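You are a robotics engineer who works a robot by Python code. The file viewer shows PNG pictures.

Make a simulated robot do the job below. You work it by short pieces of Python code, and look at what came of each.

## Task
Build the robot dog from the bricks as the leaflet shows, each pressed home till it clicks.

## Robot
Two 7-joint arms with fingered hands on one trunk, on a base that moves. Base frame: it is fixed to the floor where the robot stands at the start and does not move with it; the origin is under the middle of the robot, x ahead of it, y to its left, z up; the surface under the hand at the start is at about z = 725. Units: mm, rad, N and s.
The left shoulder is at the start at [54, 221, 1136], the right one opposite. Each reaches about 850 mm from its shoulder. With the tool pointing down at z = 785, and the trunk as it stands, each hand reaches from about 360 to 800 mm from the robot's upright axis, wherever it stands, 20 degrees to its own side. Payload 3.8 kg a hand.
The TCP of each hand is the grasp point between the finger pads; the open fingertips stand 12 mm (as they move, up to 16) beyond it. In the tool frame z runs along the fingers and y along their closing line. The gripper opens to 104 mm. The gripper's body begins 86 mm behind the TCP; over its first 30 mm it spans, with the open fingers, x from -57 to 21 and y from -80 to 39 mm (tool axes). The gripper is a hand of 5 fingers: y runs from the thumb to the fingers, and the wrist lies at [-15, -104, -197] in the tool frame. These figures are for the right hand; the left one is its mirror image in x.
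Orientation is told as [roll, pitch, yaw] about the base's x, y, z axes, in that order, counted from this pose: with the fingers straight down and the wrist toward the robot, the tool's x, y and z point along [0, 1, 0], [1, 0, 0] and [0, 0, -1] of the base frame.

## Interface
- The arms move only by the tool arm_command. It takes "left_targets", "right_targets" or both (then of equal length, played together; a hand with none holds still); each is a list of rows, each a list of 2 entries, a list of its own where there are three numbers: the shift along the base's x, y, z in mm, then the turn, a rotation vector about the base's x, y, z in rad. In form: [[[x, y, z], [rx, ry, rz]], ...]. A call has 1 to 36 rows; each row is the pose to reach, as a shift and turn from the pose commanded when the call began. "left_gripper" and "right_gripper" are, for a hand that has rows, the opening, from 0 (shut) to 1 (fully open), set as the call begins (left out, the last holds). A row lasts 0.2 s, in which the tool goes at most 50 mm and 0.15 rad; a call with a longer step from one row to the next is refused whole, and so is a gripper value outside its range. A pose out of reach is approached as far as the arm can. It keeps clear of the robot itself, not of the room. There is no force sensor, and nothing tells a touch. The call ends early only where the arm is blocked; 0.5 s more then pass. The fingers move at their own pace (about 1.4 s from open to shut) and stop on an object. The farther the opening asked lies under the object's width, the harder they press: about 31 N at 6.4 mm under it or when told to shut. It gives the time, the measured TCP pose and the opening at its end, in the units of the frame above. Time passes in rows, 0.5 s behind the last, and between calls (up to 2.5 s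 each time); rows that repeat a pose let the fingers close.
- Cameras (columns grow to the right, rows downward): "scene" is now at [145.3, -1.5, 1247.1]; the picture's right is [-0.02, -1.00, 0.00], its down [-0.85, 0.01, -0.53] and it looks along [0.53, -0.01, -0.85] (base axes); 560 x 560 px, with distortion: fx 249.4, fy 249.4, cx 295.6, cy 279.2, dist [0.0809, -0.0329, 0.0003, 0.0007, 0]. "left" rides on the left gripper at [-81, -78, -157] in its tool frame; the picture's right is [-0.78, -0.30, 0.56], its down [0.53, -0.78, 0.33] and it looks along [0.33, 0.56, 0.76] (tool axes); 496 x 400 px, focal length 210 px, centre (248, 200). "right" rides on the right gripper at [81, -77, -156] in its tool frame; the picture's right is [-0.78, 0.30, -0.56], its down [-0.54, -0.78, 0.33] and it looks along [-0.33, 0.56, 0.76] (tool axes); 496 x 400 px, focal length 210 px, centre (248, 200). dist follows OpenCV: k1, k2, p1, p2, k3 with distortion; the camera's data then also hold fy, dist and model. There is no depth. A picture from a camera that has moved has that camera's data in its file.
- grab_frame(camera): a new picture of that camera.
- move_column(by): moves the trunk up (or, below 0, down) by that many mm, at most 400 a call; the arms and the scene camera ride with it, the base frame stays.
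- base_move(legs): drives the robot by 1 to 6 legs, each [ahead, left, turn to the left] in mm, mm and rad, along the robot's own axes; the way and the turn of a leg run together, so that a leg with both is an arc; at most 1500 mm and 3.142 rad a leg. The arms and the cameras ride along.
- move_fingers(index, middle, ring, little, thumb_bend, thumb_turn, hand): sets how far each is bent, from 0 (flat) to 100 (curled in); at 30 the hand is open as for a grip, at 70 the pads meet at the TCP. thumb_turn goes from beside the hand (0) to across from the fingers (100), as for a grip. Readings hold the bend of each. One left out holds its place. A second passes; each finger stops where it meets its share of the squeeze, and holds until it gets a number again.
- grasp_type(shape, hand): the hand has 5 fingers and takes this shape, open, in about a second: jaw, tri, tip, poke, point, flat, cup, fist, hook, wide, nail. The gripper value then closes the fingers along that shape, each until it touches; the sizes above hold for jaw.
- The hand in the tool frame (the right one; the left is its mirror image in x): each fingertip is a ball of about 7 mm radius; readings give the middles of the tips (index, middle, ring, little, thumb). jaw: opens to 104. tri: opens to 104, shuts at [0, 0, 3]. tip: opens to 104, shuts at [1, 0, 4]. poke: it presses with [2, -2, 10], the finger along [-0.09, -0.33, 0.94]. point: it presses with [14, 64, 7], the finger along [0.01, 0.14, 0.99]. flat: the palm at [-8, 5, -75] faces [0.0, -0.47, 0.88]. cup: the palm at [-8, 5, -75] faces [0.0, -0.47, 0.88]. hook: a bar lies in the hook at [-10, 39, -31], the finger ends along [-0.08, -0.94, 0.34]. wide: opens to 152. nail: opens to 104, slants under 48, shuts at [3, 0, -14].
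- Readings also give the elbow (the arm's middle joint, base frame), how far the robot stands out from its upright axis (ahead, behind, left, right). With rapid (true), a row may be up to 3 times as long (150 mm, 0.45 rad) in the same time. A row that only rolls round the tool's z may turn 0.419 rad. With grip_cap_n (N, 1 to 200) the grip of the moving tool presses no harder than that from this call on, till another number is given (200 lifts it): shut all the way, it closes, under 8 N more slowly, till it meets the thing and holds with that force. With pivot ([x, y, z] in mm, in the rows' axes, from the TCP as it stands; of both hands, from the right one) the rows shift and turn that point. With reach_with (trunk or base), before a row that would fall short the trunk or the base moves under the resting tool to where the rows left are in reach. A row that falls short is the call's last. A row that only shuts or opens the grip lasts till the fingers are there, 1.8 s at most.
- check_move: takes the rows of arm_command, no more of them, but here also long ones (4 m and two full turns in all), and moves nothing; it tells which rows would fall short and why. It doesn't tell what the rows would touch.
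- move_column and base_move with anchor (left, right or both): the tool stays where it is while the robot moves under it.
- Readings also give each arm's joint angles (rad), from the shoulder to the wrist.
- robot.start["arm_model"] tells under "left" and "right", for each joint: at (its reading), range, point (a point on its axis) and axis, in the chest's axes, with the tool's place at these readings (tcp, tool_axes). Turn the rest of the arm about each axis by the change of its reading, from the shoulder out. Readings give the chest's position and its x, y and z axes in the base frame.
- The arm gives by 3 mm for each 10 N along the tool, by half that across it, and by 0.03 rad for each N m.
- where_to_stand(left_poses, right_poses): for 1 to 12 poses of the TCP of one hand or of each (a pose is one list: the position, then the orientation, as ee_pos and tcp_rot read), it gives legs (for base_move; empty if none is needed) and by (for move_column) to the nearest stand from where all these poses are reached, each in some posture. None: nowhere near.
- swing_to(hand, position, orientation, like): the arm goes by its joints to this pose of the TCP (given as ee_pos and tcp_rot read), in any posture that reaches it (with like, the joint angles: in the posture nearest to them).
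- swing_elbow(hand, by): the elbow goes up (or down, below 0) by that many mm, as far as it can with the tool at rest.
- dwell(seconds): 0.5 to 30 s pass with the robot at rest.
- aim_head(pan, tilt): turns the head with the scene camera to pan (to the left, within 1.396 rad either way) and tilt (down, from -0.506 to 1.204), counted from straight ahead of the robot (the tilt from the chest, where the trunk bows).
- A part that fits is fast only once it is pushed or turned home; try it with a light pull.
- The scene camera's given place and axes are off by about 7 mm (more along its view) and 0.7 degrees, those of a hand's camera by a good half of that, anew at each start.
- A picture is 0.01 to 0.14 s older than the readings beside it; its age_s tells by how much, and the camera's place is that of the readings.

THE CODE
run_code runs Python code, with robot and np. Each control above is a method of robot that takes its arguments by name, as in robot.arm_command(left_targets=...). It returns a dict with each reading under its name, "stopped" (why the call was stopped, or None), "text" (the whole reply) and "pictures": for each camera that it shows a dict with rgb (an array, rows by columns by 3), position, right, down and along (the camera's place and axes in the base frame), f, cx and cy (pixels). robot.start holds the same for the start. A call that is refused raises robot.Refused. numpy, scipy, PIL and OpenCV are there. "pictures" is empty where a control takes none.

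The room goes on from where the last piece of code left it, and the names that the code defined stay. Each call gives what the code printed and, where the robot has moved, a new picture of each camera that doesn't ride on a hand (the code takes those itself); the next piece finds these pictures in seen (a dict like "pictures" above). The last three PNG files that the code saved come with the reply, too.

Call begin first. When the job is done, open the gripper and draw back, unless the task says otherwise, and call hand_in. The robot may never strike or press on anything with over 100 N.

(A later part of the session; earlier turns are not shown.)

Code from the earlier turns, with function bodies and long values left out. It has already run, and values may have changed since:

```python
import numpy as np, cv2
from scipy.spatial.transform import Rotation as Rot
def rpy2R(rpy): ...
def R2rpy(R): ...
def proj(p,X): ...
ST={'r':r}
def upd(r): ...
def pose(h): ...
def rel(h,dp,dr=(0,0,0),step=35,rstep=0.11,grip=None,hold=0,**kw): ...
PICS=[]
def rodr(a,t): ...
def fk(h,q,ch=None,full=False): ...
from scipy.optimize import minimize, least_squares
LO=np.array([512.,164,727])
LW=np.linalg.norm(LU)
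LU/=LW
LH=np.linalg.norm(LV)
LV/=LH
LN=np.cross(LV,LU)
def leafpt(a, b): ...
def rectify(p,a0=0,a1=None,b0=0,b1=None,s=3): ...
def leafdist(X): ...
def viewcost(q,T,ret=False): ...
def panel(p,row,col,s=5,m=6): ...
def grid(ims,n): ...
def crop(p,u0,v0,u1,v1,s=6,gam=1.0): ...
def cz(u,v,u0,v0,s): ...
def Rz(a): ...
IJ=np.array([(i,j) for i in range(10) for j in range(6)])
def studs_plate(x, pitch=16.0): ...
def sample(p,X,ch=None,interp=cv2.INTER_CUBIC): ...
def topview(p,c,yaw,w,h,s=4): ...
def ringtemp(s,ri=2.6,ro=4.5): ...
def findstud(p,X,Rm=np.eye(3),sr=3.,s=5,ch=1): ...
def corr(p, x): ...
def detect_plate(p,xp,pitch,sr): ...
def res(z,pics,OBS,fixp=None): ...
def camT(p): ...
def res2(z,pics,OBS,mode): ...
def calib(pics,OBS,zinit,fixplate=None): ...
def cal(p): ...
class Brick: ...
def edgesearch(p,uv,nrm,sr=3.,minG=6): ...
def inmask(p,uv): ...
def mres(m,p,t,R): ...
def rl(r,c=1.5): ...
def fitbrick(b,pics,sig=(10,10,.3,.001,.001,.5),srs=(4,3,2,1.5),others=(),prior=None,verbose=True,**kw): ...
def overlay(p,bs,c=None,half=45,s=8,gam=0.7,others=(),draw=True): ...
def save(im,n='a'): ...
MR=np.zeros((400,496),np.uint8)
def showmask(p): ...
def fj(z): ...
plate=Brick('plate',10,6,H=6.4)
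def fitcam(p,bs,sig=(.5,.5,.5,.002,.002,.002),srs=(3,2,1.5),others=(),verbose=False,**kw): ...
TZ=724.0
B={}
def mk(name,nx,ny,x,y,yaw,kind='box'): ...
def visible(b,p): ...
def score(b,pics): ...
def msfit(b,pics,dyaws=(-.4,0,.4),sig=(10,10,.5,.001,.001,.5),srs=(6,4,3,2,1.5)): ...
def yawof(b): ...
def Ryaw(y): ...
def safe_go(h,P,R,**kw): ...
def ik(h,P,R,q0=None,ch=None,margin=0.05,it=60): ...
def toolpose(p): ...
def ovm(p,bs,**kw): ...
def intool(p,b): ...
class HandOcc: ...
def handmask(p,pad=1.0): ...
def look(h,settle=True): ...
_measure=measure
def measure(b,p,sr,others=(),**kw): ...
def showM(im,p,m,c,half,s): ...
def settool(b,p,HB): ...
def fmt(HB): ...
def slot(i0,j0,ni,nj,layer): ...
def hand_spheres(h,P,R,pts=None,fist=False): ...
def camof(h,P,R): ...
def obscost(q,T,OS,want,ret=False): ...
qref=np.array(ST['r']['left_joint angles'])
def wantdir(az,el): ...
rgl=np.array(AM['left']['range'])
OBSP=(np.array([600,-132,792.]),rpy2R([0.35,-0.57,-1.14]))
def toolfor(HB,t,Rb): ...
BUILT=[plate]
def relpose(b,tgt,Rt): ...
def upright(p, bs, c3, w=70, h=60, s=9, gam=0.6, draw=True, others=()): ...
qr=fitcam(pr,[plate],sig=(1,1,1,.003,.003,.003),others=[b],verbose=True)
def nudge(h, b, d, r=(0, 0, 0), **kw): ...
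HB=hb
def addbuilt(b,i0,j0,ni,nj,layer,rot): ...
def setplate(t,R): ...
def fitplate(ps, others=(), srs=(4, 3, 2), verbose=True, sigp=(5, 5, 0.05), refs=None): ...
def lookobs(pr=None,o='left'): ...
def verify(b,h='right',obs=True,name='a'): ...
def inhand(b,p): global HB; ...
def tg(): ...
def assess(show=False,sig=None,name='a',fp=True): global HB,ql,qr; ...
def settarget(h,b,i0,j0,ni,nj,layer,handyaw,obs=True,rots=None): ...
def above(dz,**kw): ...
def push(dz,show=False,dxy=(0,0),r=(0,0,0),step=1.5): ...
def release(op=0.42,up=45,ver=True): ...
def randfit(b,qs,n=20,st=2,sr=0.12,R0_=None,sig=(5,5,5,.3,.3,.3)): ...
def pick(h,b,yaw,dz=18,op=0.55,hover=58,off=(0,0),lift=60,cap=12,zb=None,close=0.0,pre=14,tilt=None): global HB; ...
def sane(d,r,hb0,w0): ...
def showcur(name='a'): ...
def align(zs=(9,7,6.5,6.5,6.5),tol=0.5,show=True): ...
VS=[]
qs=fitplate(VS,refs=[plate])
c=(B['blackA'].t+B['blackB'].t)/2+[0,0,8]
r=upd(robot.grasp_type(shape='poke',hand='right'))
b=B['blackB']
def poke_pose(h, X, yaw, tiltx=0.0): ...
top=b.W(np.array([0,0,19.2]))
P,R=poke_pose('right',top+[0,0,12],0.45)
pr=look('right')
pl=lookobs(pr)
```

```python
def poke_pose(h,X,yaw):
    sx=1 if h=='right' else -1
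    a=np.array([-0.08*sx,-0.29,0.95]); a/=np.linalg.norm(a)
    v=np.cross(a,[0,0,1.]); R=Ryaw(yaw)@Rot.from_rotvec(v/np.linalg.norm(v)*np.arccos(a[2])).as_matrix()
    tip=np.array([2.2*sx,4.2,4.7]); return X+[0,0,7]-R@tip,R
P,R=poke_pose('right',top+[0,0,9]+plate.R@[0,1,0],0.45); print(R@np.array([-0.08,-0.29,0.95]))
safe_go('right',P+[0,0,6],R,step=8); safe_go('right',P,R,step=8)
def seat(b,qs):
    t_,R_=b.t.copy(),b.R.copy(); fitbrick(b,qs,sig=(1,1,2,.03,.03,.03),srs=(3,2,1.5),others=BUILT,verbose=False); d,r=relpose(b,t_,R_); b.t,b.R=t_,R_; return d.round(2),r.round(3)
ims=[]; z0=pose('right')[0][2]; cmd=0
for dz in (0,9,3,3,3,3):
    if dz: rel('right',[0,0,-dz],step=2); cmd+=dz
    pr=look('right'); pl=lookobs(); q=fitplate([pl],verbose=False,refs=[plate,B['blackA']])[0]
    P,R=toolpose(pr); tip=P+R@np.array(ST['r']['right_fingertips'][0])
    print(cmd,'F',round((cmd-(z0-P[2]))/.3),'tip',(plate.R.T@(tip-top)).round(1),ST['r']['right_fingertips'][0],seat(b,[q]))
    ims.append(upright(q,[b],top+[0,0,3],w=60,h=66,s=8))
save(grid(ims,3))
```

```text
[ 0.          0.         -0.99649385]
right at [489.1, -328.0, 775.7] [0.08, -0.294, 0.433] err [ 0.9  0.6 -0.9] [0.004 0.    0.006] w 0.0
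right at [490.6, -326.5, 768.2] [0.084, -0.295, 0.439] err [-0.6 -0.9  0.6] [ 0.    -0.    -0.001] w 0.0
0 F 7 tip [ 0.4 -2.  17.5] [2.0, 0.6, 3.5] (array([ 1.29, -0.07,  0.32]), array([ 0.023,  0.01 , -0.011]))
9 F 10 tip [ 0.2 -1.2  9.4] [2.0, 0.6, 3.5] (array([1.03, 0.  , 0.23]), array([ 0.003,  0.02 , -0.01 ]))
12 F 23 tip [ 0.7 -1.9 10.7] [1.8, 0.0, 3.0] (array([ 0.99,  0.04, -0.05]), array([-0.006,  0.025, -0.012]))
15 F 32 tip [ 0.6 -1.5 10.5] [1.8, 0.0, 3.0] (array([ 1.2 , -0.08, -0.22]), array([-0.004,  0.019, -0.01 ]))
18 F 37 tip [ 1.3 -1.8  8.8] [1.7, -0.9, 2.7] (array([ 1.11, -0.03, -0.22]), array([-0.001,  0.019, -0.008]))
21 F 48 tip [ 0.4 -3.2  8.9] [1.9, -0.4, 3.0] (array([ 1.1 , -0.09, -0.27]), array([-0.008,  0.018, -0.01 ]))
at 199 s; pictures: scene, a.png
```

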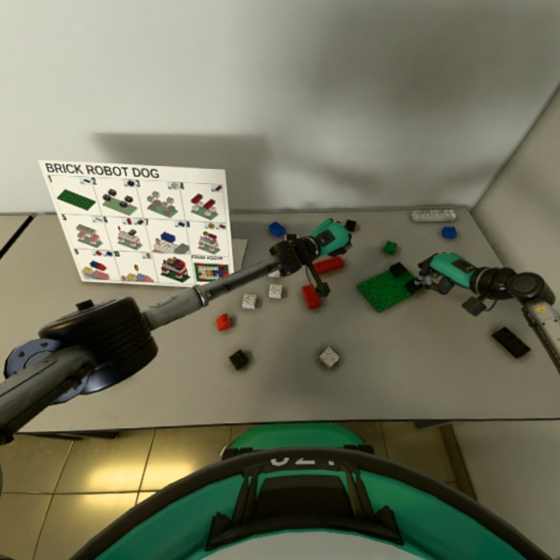

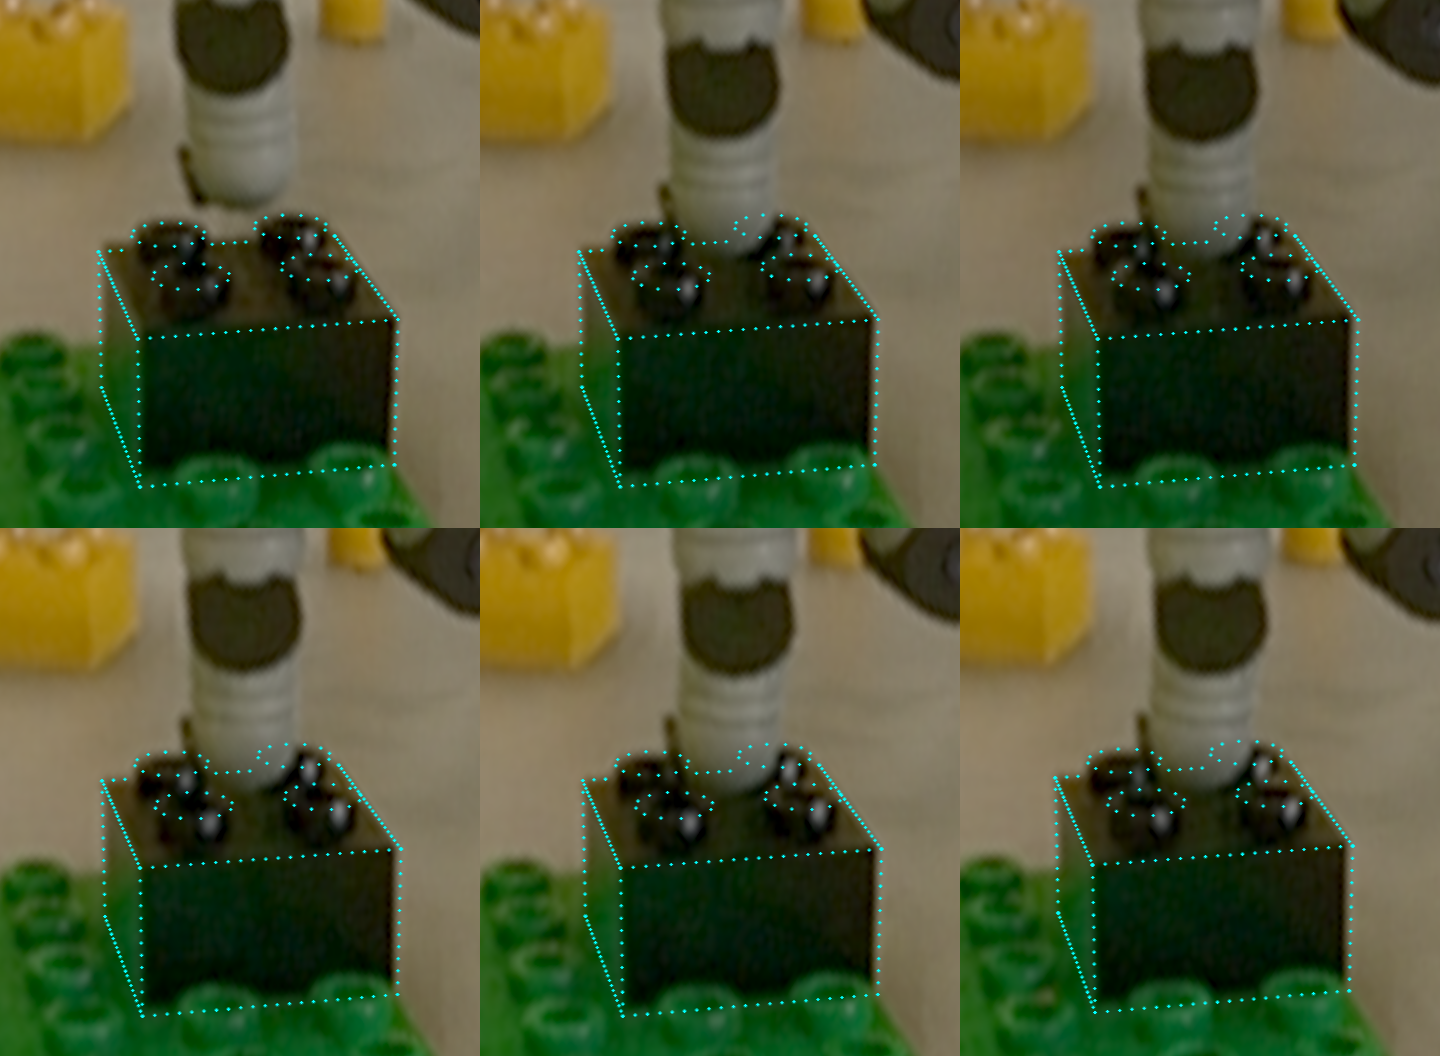

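```python
rel('right',[0,0,20],step=5); rel('right',[0,0,20],step=20)
def pokepress(h,b,pts=((0,0),),F=38,yaw=None,obs=True,clear=26,ztop=None,show=True,touch=2.5):
    if ST['r'][h+'_shape']!='poke': upd(robot.grasp_type(shape='poke',hand=h))
    yaw=yawof(plate)+np.pi/2 if yaw is None else yaw
    ims=[]
    for xy in pts:
        top=b.W(np.array([xy[0],xy[1],b.H])); 
        P,R=poke_pose(h,top,yaw); sx=1 if h=='right' else -1
        P=top+[0,0,7]-R@np.array([2.0*sx,1.5,3.7])
        Pc,_=pose(h)
        safe_go(h,P+[0,0,max(clear,min(60,Pc[2]-P[2]))],R,quiet=True); safe_go(h,P+[0,0,11],R,step=10,quiet=True)
        pr=look(h); q=fitplate([pr],verbose=False,sigp=(1.5,1.5,.01))[0] if False else pr
        Pc,Rc=toolpose(q); Pm,_=pose(h); Pc=(Pc+Pm)/2
        e=P+[0,0,touch+3]-Pc; rel(h,e,step=4); z0=P[2]+touch+3
        tot=3+0.3*F
        rel(h,[0,0,-tot],step=2.0,hold=2)
        pr=look(h); Pc=(toolpose(pr)[0]+pose(h)[0])/2; Fe=(tot-(z0-Pc[2]))/.3
        msg=''
        if obs:
            q=fitplate([lookobs()],verbose=False,refs=[o for o in BUILT if o is not b],sigp=(1.5,1.5,.01))[0]; msg=seat(b,[q]); ims.append(upright(q,[b]+[o for o in BUILT if o is not b],top,w=70,h=60,s=7))
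        print(b.name,xy,'F~',round(Fe),'tip over top',round(Pc[2]-P[2],1),'side',(Pc-P)[:2].round(1),ST['r'][h+'_fingertips'][0],msg)
        rel(h,[0,0,tot+3],step=4); rel(h,[0,0,clear-8],step=20)
    if ims and show: save(grid(ims,min(3,len(ims))),'b')
pokepress('right',B['blackA'])
safe_go('right',[540,-370,800],Ryaw(0.5),quiet=True)
pr=look('right'); qs=fitplate([pr,lookobs()],refs=[plate])
for n in('blackA','blackB'): print(n,seat(B[n],qs))
```

```text
blackA (0, 0) F~ 27 tip over top -0.7 side [0.5 1.3] [2.0, 1.3, 3.3] (array([0.51, 2.62, 0.12]), array([-0.02 ,  0.031, -0.075]))
plate [ 500.8 -268.7  724.1] -1.1096 moved [-0.21  -2.952 -0.016] [(311, 0.57), (69, 0.39)]
blackA (array([-1.24,  1.  ,  1.56]), array([-0.007, -0.031,  0.015]))
blackB (array([-0.03, -0.64,  1.25]), array([-0.043, -0.043, -0.003]))
at 211 s; pictures: scene, b.png
```

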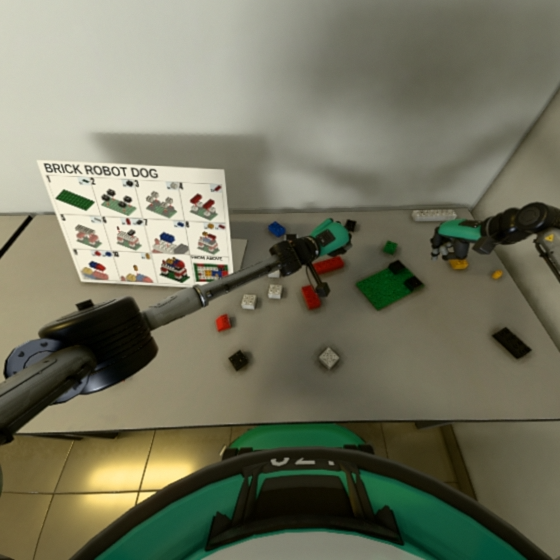

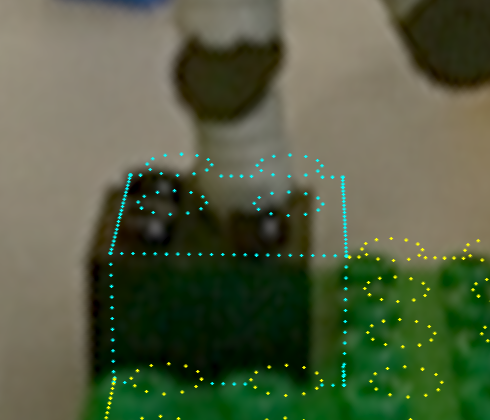

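```python
def coarse(p,rng=14,ry=0.16,others=()):
    s=2; W,Hh=220,160
    c=plate.t+[0,0,plate.H+4.5]; yw=yawof(plate)
    im=topview(p,c,yw,W,Hh,s); valid=(im[...,0]!=-1)
    g=np.log(np.maximum(im.max(-1),0)+10).astype(np.float32)
    green=((im[...,1]>1.5*im[...,0])&(im[...,1]>1.3*im[...,2])&valid).astype(np.float32)
    tab=((im[...,0]>im[...,1])&(im[...,0]<1.5*im[...,1])&(im[...,0]>55)&valid).astype(np.float32)
    C=np.clip(cv2.filter2D(g,-1,ringtemp(s)),-.2,.4)*cv2.erode(green,np.ones((3,3)),iterations=0)*1.0
    C=np.clip(cv2.filter2D(g,-1,ringtemp(s)),-.2,.4)*(cv2.blur(green,(15,15))>0.5)
    Gm=cv2.blur(green-tab,(5,5))
    S=np.c_[(IJ[:,0]-4.5)*16,(IJ[:,1]-2.5)*16]
    inn=np.array([(x,y) for x in np.arange(-72,73,8) for y in(-42,42)]+[(x,y) for y in np.arange(-40,41,8) for x in(-74,74)],float)
    out=np.array([(x,y) for x in np.arange(-72,73,8) for y in(-57,57)]+[(x,y) for y in np.arange(-40,41,8) for x in(-89,89)],float)
    dx,dy=np.meshgrid(np.arange(-rng,rng+.1,1.),np.arange(-rng,rng+.1,1.)); dx=dx.ravel();dy=dy.ravel()
    def tot(M,L,a):
        L=L@Rz(a)[:2,:2].T; u=((L[None,:,0]+dx[:,None]+W/2)*s).round().astype(int); v=((Hh/2-L[None,:,1]-dy[:,None])*s).round().astype(int)
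        return M[np.clip(v,0,M.shape[0]-1),np.clip(u,0,M.shape[1]-1)].sum(1)
    best=(-1e9,)
    for a in np.arange(-ry,ry+1e-6,0.01):
        sc=tot(C,S,a)+0.06*(tot(Gm,inn,a)-tot(Gm,out,a)); k=sc.argmax()
        if sc[k]>best[0]: best=(sc[k],dx[k],dy[k],a)
    setplate(plate.t+plate.R@[best[1],best[2],0],Rz(best[3])@plate.R); return np.round(best,2)
print(coarse(pr))
qs=fitplate([pr,lookobs()],refs=[plate])
for n in('blackA','blackB'): print(n,seat(B[n],qs))
c=(B['blackA'].t+B['blackB'].t)/2+[0,0,8]
save(grid([upright(q,[B['blackA'],B['blackB'],plate],c,w=120,h=90,s=6,draw=True) for q in qs],2))
```

```text
[26.97  0.    8.    0.01]
plate [ 507.4 -265.2  724.1] -1.0974 moved [-0.566 -0.04   0.002] [(395, 0.19), (227, 0.21)]
blackA (array([ 0.64,  0.23, -0.56]), array([-0.01 , -0.005,  0.005]))
blackB (array([-0.07,  0.23,  0.09]), array([ 0.001,  0.004, -0.007]))
at 211 s; pictures: a.png
```

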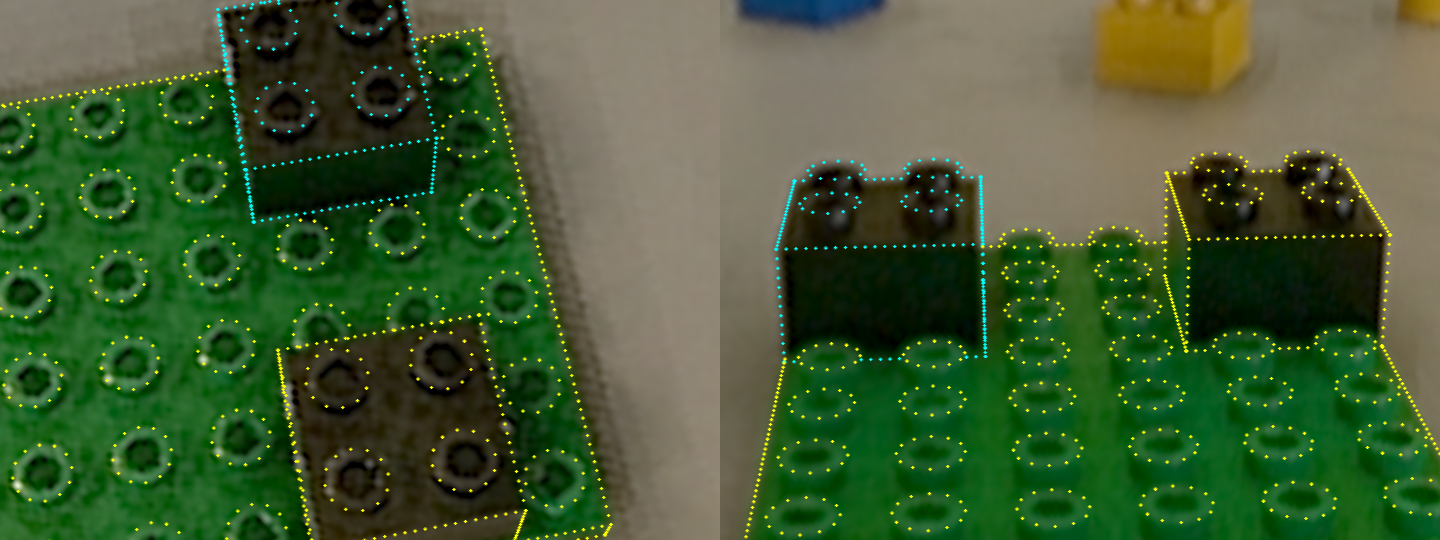

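```python
keep=(plate.t.copy(),plate.R.copy())
for p0 in [p for p in PICS if p['cam']=='right'][-7:]:
    p=cal(p0); p['mask']=MR; c=coarse(p); fitplate([p],refs=[plate],verbose=False); print(p0['st']['clock'],p0['st']['right_ee_pos'],p0['st']['right_fingertips'][0],plate.t.round(1),round(yawof(plate),3))
setplate(*keep)
```

```text
195.5 [491.0, -325.0, 762.6] [1.8, 0.0, 3.0] [ 499.4 -265.3  724.1] -1.104
196.8 [491.1, -324.7, 762.4] [1.8, 0.0, 3.0] [ 499.4 -265.1  724.1] -1.104
198.0 [492.1, -327.0, 761.6] [1.7, -0.9, 2.7] [ 499.8 -265.7  724.1] -1.105
199.4 [491.3, -326.5, 762.3] [1.9, -0.4, 3.0] [ 498.9 -265.7  724.1] -1.105
203.5 [549.1, -300.5, 770.5] [1.9, -0.8, 2.6] [ 505.4 -261.6  724.1] -1.095
207.3 [549.8, -296.8, 760.0] [2.0, 1.3, 3.3] [ 505.7 -263.4  724.1] -1.096
210.9 [541.7, -371.1, 800.4] [2.6, 0.6, 3.3] [ 506.7 -264.3  724.1] -1.097
at 211 s; pictures: none, as the robot has not moved
```

```python
WALLX=815; WALLY=-690
def obst_dist(S,skip=()):
    # S: spheres (n,4); returns list of (clearance,name)
    out=[]
    X=S[:,:3];r=S[:,3]
    for n,o in list(B.items())+[('plate',plate)]:
        if n in skip: continue
        L=(X-o.t)@o.R; d=np.maximum(abs(L-[0,0,(o.H+4.5)/2])-[o.nx*8,o.ny*8,(o.H+4.5)/2],0); out.append(((np.linalg.norm(d,axis=1)-r).min(),n))
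    d=np.maximum(abs(X-[640,3,755])-[16,24,32],0); out.append(((np.linalg.norm(d,axis=1)-r).min(),'box'))
    d=X-LO;a=d@LU;bb=d@LV;n=d@LN; dd=np.sqrt(np.maximum(0,np.maximum(-a,a-LW))**2+np.maximum(0,np.maximum(bb-LH,-bb))**2+np.maximum(0,abs(n+3)-3)**2); out.append(((dd-r).min(),'leaflet'))
    out.append(((WALLX-X[:,0]-r).min(),'backwall')); out.append(((X[:,1]-r-WALLY).min(),'rightwall'))
    return sorted(out)
def arm_spheres(h,P=None,R=None,q0=None):
    if P is None: P,R=pose(h)
    q,e,pts=ik(h,P,R,q0,margin=0.01)
    return hand_spheres(h,P,R,pts,ST['r'][h+'_shape'] in('fist',)),q,e
def pathclear(h,P,R,skip=()):
    P0,R0_=pose(h); rv=Rot.from_matrix(R@R0_.T).as_rotvec(); o='left' if h=='right' else 'right'
    OSp=arm_spheres(o)[0]; q=None; worst=[]
    n=int(max(2,np.linalg.norm(P-P0)/25,np.linalg.norm(rv)/0.15))
    for u in np.linspace(0,1,n+1)[1:]:
        S,q,e=arm_spheres(h,P0+(P-P0)*u,Rot.from_rotvec(rv*u).as_matrix()@R0_,q)
        worst+=obst_dist(S,skip)[:2]
        worst.append(((np.linalg.norm(S[:,None,:3]-OSp[None,:,:3],axis=2)-S[:,None,3]-OSp[None,:,3]).min(),'other arm'))
    w={}
    for d,nm in worst: w[nm]=min(w.get(nm,1e9),round(float(d)))
    return sorted((d,nm) for nm,d in w.items())[:3]
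def travel(h,P,R,minc=8,skip=(),**kw):
    P=np.array(P,float); w=pathclear(h,P,R,skip)
    if w[0][0]<minc: raise RuntimeError(f'clearance {w}')
    return safe_go(h,P,R,quiet=True,**kw)
def left_park():
    P,R=pose('left')
    if P[1]<50:
        if P[2]<850: travel('left',P+[0,0,60],R,minc=0)
        travel('left',[480,20,910],rpy2R([0.15,-0.3,-0.7]))
    travel('left',[420,340,930],Ryaw(0))
def left_obs(pz=None):
    pz=pz or OBSP
    P,R=pose('left')
    if P[1]>50: travel('left',[480,20,910],rpy2R([0.15,-0.3,-0.7]))
    if np.linalg.norm(P-pz[0])>80: travel('left',pz[0]+[0,0,50],pz[1])
    travel('left',*pz)
print(obst_dist(arm_spheres('left')[0])[:4]); print(obst_dist(arm_spheres('right')[0])[:4])
travel('right',[480,-330,850],Ryaw(0.45))
upd(robot.grasp_type(shape='tri',hand='right'))
left_park()
b=B['blackC']
travel('right',[400,-50,830],Ryaw(0.6),grip=0.55)
travel('right',[b.t[0],b.t[1],TZ+70],Ryaw(0.65))
p=look('right'); msfit(b,[p],sig=(10,10,.2,.001,.001,.5)); save(ovm(p,[b],half=70,s=6))
```

```text
[(np.float64(39.1079082757781), 'red6a'), (np.float64(61.199076255125476), 'box'), (np.float64(74.57423812554438), 'red4'), (np.float64(78.87682931354436), 'yellow4')]
[(np.float64(45.22718174548447), 'blackA'), (np.float64(48.68122632550326), 'blackB'), (np.float64(51.60792809124156), 'plate'), (np.float64(75.0021979385955), 'green2')]
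Traceback (most recent call last):
  File "code55", line 50, in <module>
    travel('right',[400,-50,830],Ryaw(0.6),grip=0.55)
    ~~~~~~^^^^^^^^^^^^^^^^^^^^^^^^^^^^^^^^^^^^^^^^^^^
  File "code55", line 32, in travel
    return safe_go(h,P,R,quiet=True,**kw)
  File "code23", line 8, in safe_go
    if not t.startswith('every'): raise RuntimeError(t)
                                  ^^^^^^^^^^^^^^^^^^^^^
RuntimeError: right hand would fall short: row 9 (row 9: joint 5, 7 at its end (1 is at the shoulder); short by 13.0 mm and 0.017 rad; another posture of the arm reaches the last pose; with reach_with the robot looks for a place from which the rows are in reach)
right fingertips at the last pose, as now bent (base frame): [[443.0, -9.0, 828.0], [453.0, -24.0, 827.0], [408.0, -74.0, 886.0], [413.0, -84.0, 893.0], [350.0, -83.0, 830.0]]
at 218 s; pictures: scene
```

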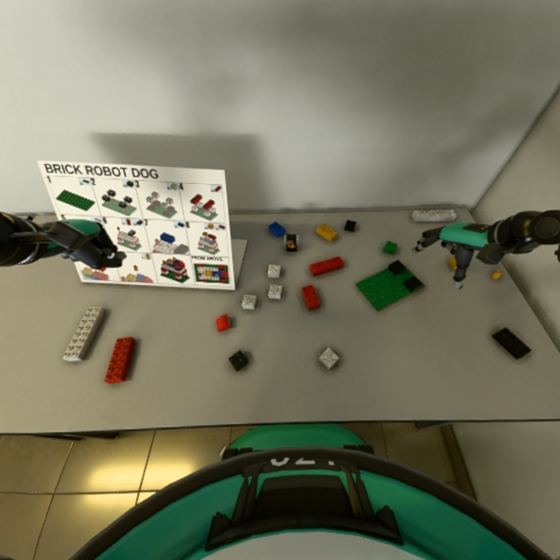

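```python
print(ST['r']['right_joint angles'],ST['r']['right_elbow'],ST['r']['stands out'])
for p in PICS[-60::6]:
    print(p['st']['clock'],p['st']['right_joint angles'],p['st']['right_elbow'],p['st']['stands out'][3])
```

```text
[0.108, 0.805, 0.002, 1.845, -2.15, 1.159, 2.873] [68.5, -429.3, 996.8] [555.0, 316.0, 583.0, 504.0]
139.6 [0.138, 0.801, -0.356, 1.775, 0.394, -0.932, 0.485] [70.4, -424.1, 990.8] 502.0
146.1 [0.112, 0.85, -0.297, 1.883, 0.412, -0.991, 0.52] [69.4, -434.4, 1003.7] 513.0
156.7 [0.223, 0.963, -0.403, 1.728, 0.958, -0.817, -0.024] [86.5, -452.6, 1029.5] 531.0
162.1 [0.223, 0.946, -0.426, 1.62, 1.079, -0.726, -0.232] [84.9, -450.0, 1024.6] 525.0
165.6 [0.229, 0.934, -0.431, 1.6, 1.08, -0.717, -0.246] [88.6, -450.5, 1023.5] 523.0
169.6 [0.227, 0.927, -0.433, 1.593, 1.08, -0.705, -0.255] [86.2, -448.3, 1019.0] 521.0
177.7 [0.216, 1.059, -0.323, 1.571, 1.182, -0.778, -0.204] [85.1, -470.4, 1053.5] 541.0
192.8 [-0.03, 0.59, 0.103, 1.621, -1.887, 0.812, 2.388] [37.3, -383.0, 958.2] 482.0
196.8 [-0.023, 0.578, 0.098, 1.593, -1.869, 0.794, 2.349] [38.3, -382.1, 955.0] 482.0
203.5 [0.204, 0.545, -0.038, 1.454, -1.958, 0.808, 2.407] [94.7, -370.8, 954.0] 456.0
at 218 s; pictures: none, as the robot has not moved
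```

```python
travel('right',[480,-280,910],Ryaw(0.3))
def unflip(h,P=None,R=None,qlike=None):
    if P is None: P,R=pose(h)
    q=np.array(ST['r'][h+'_joint angles']) if qlike is None else np.array(qlike,float)
    if qlike is None and q[5]>0: q[4]-=np.sign(q[4])*np.pi; q[5]*=-1; q[6]-=np.sign(q[6])*np.pi
    q,e,_=ik(h,P,R,q,margin=.15); print('like',q.round(2),e)
    r=upd(robot.swing_to(hand=h,position=list(map(float,P)),orientation=R2rpy(R).tolist(),like=q.tolist())); print(r[h+'_ee_pos'],r[h+'_joint angles'],r[h+'_elbow'])
unflip('right')
travel('right',[400,-50,830],Ryaw(0.6),grip=0.55)
travel('right',[b.t[0],b.t[1],TZ+70],Ryaw(0.65))
p=look('right'); msfit(b,[p],sig=(10,10,.2,.001,.001,.5)); save(ovm(p,[b],half=70,s=6))
```

```text
like [ 0.22  0.44  0.1   2.04  0.62 -1.53 -0.13] 4.019283995725952e-05
[480.7, -278.6, 909.7] [0.22, 0.459, 0.096, 2.044, 0.628, -1.522, -0.12] [100.4, -352.4, 944.6]
blackC 1 [305.6 130.4 723.9] 0.646 score 159 122 0.19
at 228 s; pictures: scene, a.png
```

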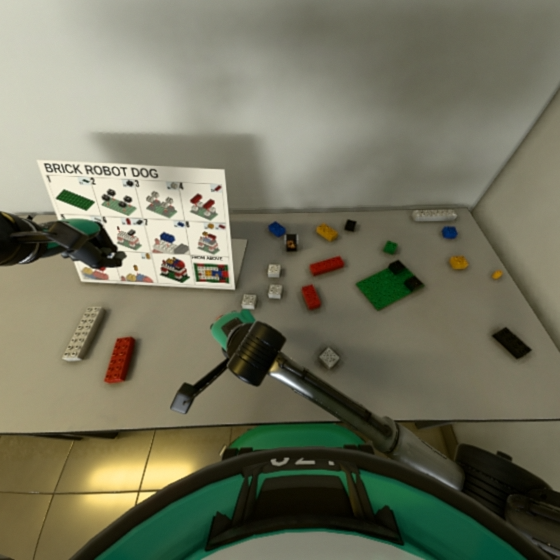

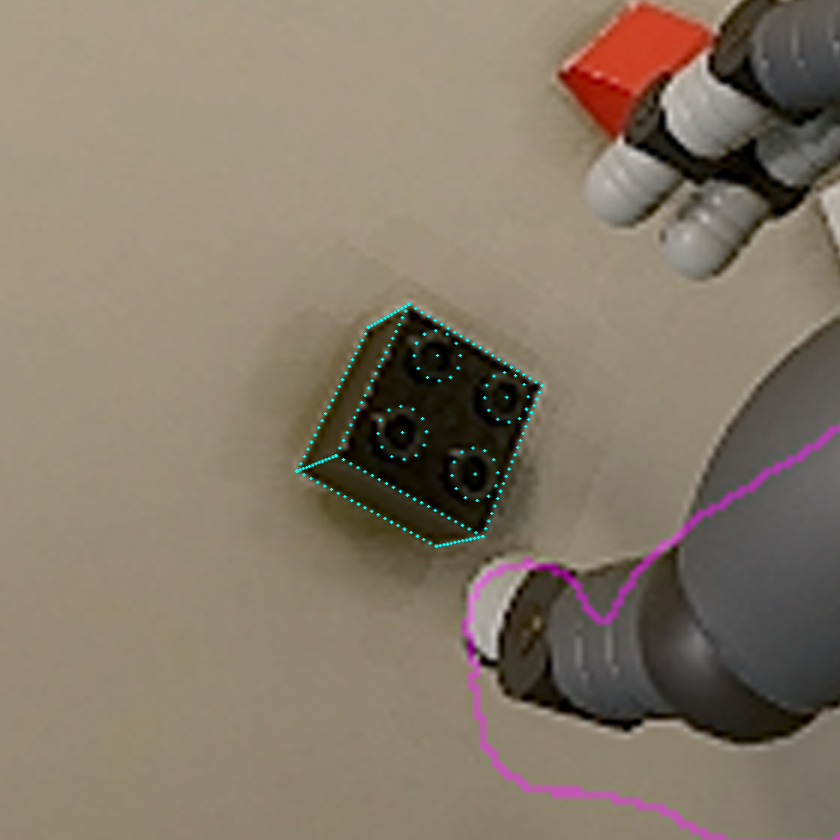

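```python
pick('right',b,0.65,dz=19.5)
QOBS=np.array([0.901,0.169,-1.304,1.042,0.298,-0.038,0.264])
def planobs(targets,handyaw,az=None,el=22,extraT=(),q0=None,show=True):
    # targets: list of brick base centres
    global qref
    az=np.degrees(yawof(plate))+180 if az is None else az
    OS=np.vstack([hand_spheres('right',t+[0,0,20+dz],Ryaw(handyaw)) for t in targets for dz in(0,45)]+[np.r_[640,3,755,45]]+[np.r_[o.W(np.array([x,0,10])),26] for o in BUILT[1:] for x in np.arange(-o.nx*8+16,o.nx*8-15,16)])
    T=np.array([np.mean(targets,0)+[0,0,10]]+[t+plate.R@[x,y,z] for t in targets for x in(-18,18) for y in(-22,22) for z in(-3,26)]+[slot(i,j,1,1,0) for i,j in((0,5),(9,0),(9,5),(2,0))]+list(extraT))
    qref=QOBS if q0 is None else q0
    def cost(q): return obscost(q,T,OS,wantdir(az,el))+0.1*((q-qref)**2).sum()
    o=minimize(cost,qref,method='SLSQP',bounds=[(a_+.25,b_-.25) for a_,b_ in rgl],options={'maxiter':100})
    if show: print({k:np.array(v).tolist() for k,v in obscost(o.x,T,OS,wantdir(az,el),True).items()})
    return fk('left',o.x)
OBS1=planobs([slot(1,4,2,2,0),slot(1,0,2,2,0)],0.47)
OBS1=(OBS1[0]+[0,0,10],OBS1[1])
```

```text
hover fit [306.1 129.8 723.9] 0.644 (115, np.float64(0.19970535194492867))
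before ('t', [0.35, 0.26, 19.74], 'rpy', [-0.001, -0.001, -0.005])
closed 25.5 [[9.4, 17.8, 3.9], [-8.0, 18.8, 2.7], [0.1, -22.4, 3.0]]
held ('t', [-0.51, -1.08, 19.88], 'rpy', [-0.003, 0.007, 0.033]) (77, np.float64(0.1587910552077673)) 25.5
{'P': [582.0, -121.0, 776.0], 'rpy': [0.47, -0.6, -1.18], 'dist': 201.0, 'az': 118.0, 'el': 22.0, 'cl': 30.0, 'tb': 45.0, 'sd': 10.0, 'uv': [378.0, 110.0], 'q': [0.68, 0.15, -1.06, 1.11, 0.1, -0.03, 0.1]}
at 237 s; pictures: scene, a.png
```

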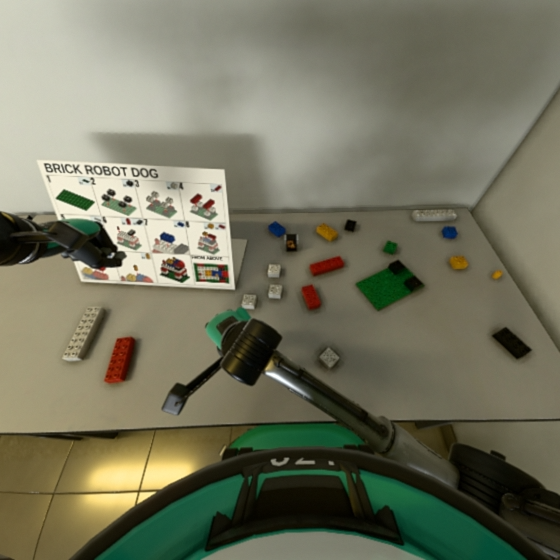

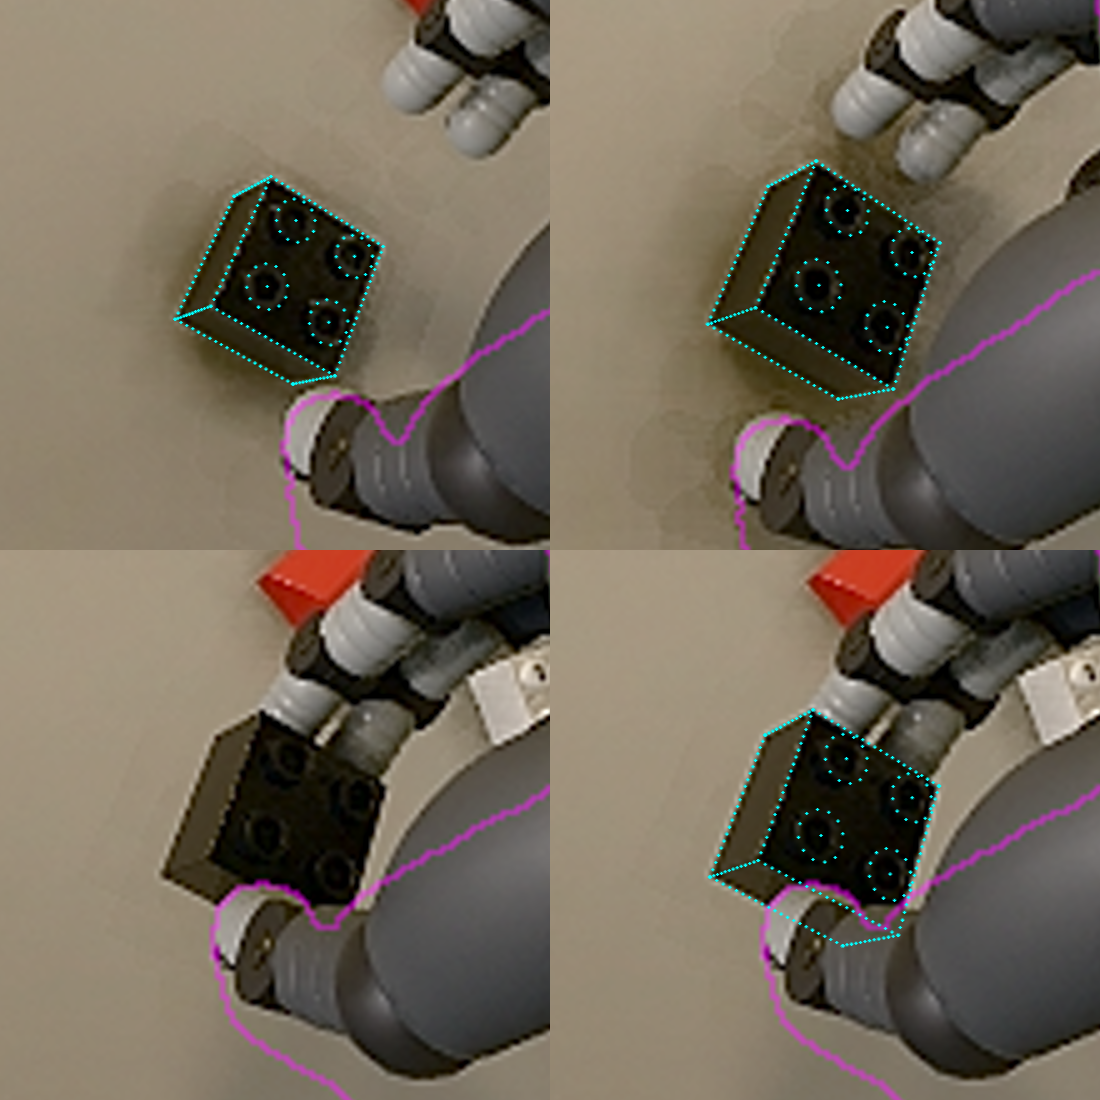

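```python
settarget('right',b,1,4,2,2,0,0.47)
travel('right',[380,0,830],Ryaw(0.6),skip=[b.name])
P,R=toolfor(HB,tg()[0]+[0,0,60],tg()[1]); travel('right',P,R,skip=[b.name])
p=look('right'); settool(b,p,HB); print(coarse(p)); fitplate([p],others=[b])
above(15,step=15)
left_obs(OBS1)
align()
```

```text
seat tool pose [ 514.7 -207.1  750.4] [ 0.003 -0.007  0.44 ]
[21.15 -2.   -1.    0.  ]
plate [ 506.3 -264.4  724.1] -1.0872 moved [ 0.734 -0.555  0.01 ] [(394, 0.51)]
off [-1.27  0.74 14.59] rot [ 0.03  -0.009  0.061] | hand [-0.3 -0.6 19. ] | q 138 0.4 [(378, 0.44), (271, 0.27)] | z 764.8 764.2 w 24.7 pl [ 508. -266.] -1.089
Traceback (most recent call last):
  File "code59", line 8, in <module>
    align()
    ~~~~~^^
  File "code45", line 17, in align
    d,r=assess(); sane(d,r,hb0,w0); hb0=HB
                  ~~~~^^^^^^^^^^^^
  File "code45", line 10, in sane
    if bad: showcur(); raise RuntimeError(str(bad))
                       ^^^^^^^^^^^^^^^^^^^^^^^^^^^^
RuntimeError: ['plate fit']
at 248 s; pictures: scene, a.png
```

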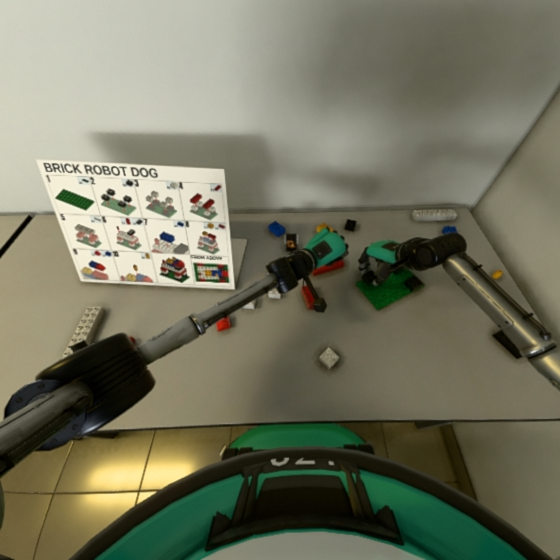

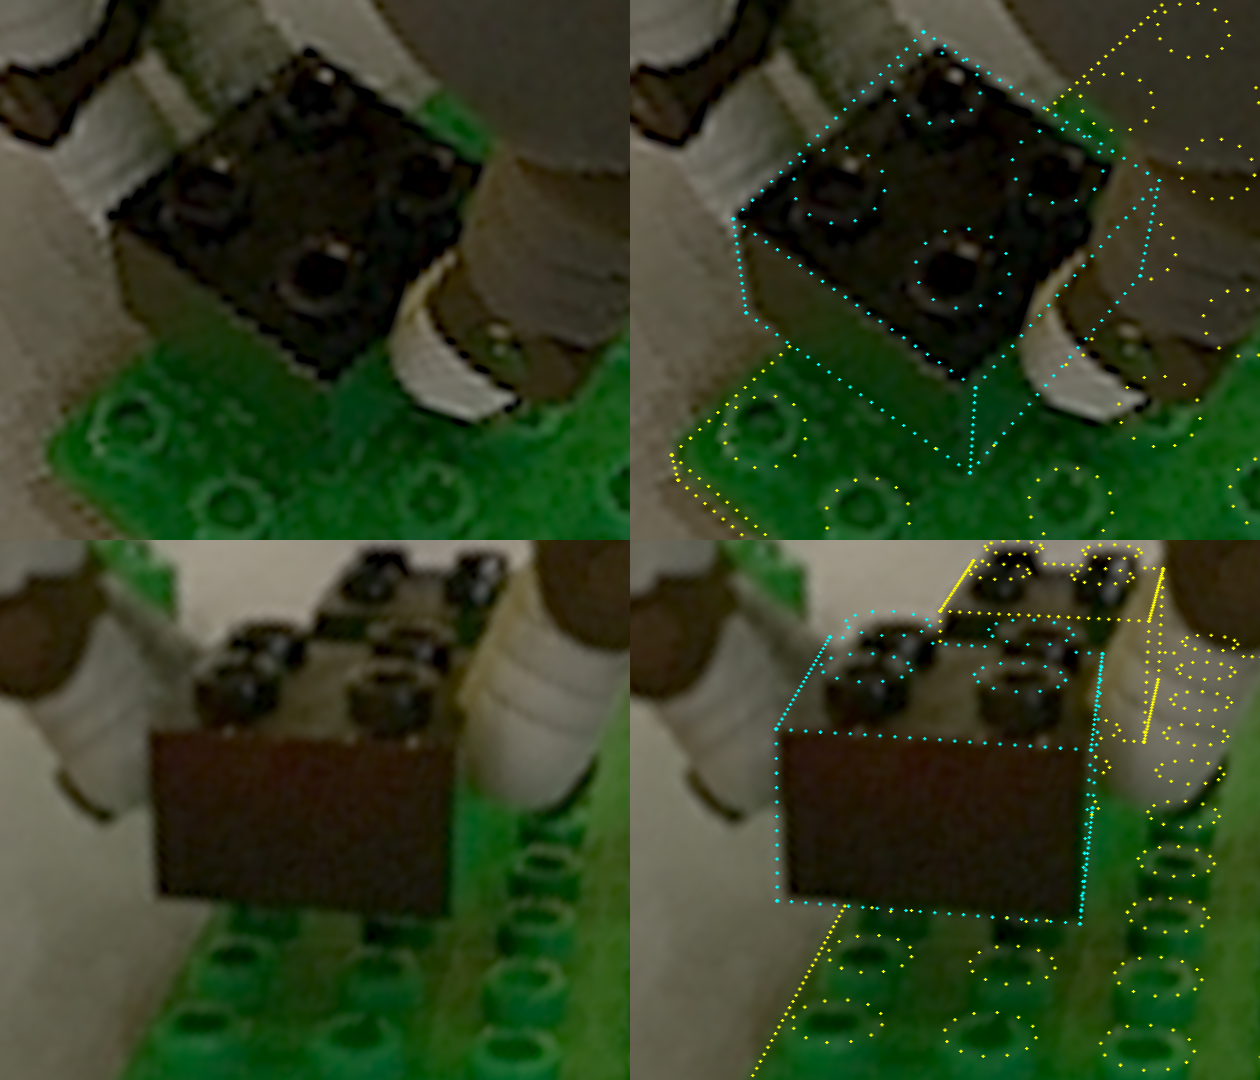

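```python
print(np.array(ST['r']['right_fingertips'])[[0,1,4]].tolist(),ST['r']['left_joint angles'])
def resplot(q,bs,others=(),c=None,half=110,s=5):
    c=proj(q,plate.t+[0,0,10]) if c is None else c
    im=overlay(q,bs,c=c,half=half,s=s,draw=False); u0,v0=int(c[0]-half),int(c[1]-half)
    for o in bs:
        m=measure(o,q,2,BUILT+list(others)); r=mres(m,q,o.t,o.R)/m['w']
        for (u,v),n,e,w in zip(m['uv'],m['n'],r,m['w']):
            a=np.array([(u-u0+.5)*s-.5,(v-v0+.5)*s-.5]); cv2.line(im,tuple(a.astype(int)),tuple((a+n*e*s*4).astype(int)),(255,0,255),1); cv2.circle(im,tuple(a.astype(int)),1,(255,255,0),-1)
    return im
save(resplot(qr,BUILT,[b]))
q2=fitcam(qr,BUILT,sig=(5,5,5,.03,.03,.03),others=BUILT+[b],verbose=True)
```

```text
[[9.4, 17.8, 3.9], [-8.2, 19.0, 3.9], [-0.4, -23.3, 3.4]] [0.695, 0.188, -1.089, 1.173, -0.089, -0.065, 0.332]
cam corr [-1.84  0.29  0.72] [-0.0005  0.0071 -0.0025] (380, np.float64(0.43260935454630467))
at 248 s; pictures: a.png
```

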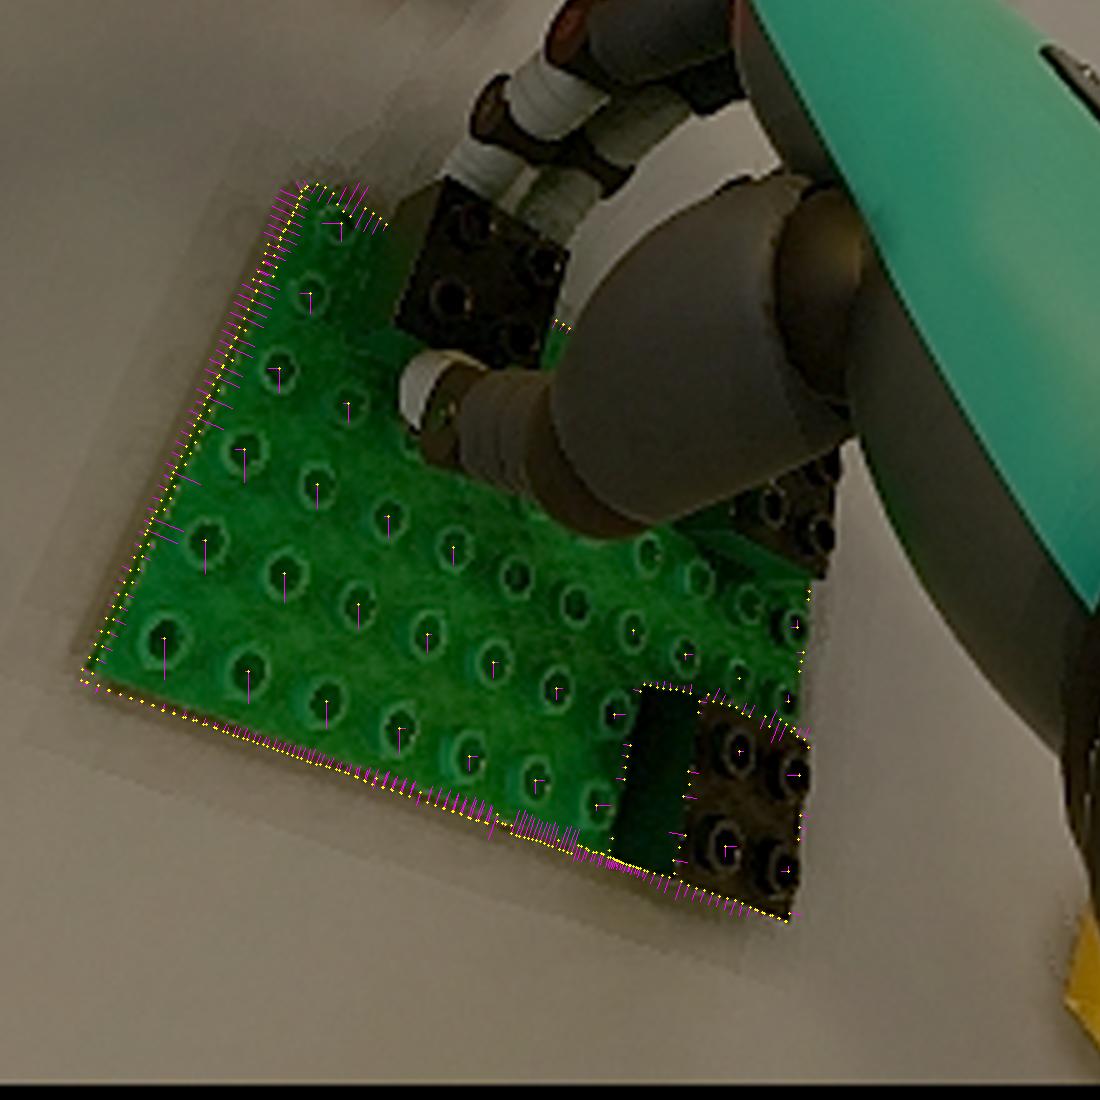

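```python
def measure(b,p,sr,others=(),**kw):
    m=_measure(b,p,sr,list(others)+([p['hand']] if 'hand' in p else []),**kw)
    if b.kind=='round' or not len(m['w']): return m
    S=b.segs(); D=S[:,1]-S[:,0]; D/=np.linalg.norm(D,axis=1,keepdims=True)
    w=m['w'].copy()
    for e in np.unique(m['e'][m['e']>=0]).astype(int):
        k=np.where(m['e']==e)[0]; L=m['L'][k]; uv=proj(p,b.W(L)); near=np.full(len(k),99.)
        for e2 in range(len(S)):
            if e2!=e and abs(D[e]@D[e2])>0.99:
                o=S[e2,0]-S[e,0]; o-=D[e]*(o@D[e])
                near=np.minimum(near,abs(((proj(p,b.W(L+o))-uv)*m['n'][k]).sum(1))) if (np.count_nonzero(abs(o)>1e-6)==1 or b.kind=='slope') else near
        w[k]*=np.where(near<3.5,0.25,1)*min(1,np.sqrt(10/len(k)))
    m['w']=w; return m
align()
```

```text
off [-2.27 -1.36 14.9 ] rot [-0.006 -0.002 -0.017] | hand [ 0.3 -1.7 18.9] | q 127 0.34 [(430, 0.29), (262, 0.32)] | z 764.9 764.3 w 24.7 pl [ 507.7 -265.5] -1.094
off [0.31 0.76 8.17] rot [-0.014  0.009  0.026] | hand [ 0.1 -1.5 19.6] | q 117 0.26 [(441, 0.35), (272, 0.33)] | z 758.0 758.3 w 24.7 pl [ 507.2 -265.7] -1.094
off [0.43 0.15 6.91] rot [-0.01   0.004  0.013] | hand [-0.1 -1.4 19.6] | q 130 0.3 [(433, 0.41), (280, 0.31)] | z 756.9 757.1 w 24.7 pl [ 507.1 -265.8] -1.094
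at 251 s; pictures: scene, a.png
```

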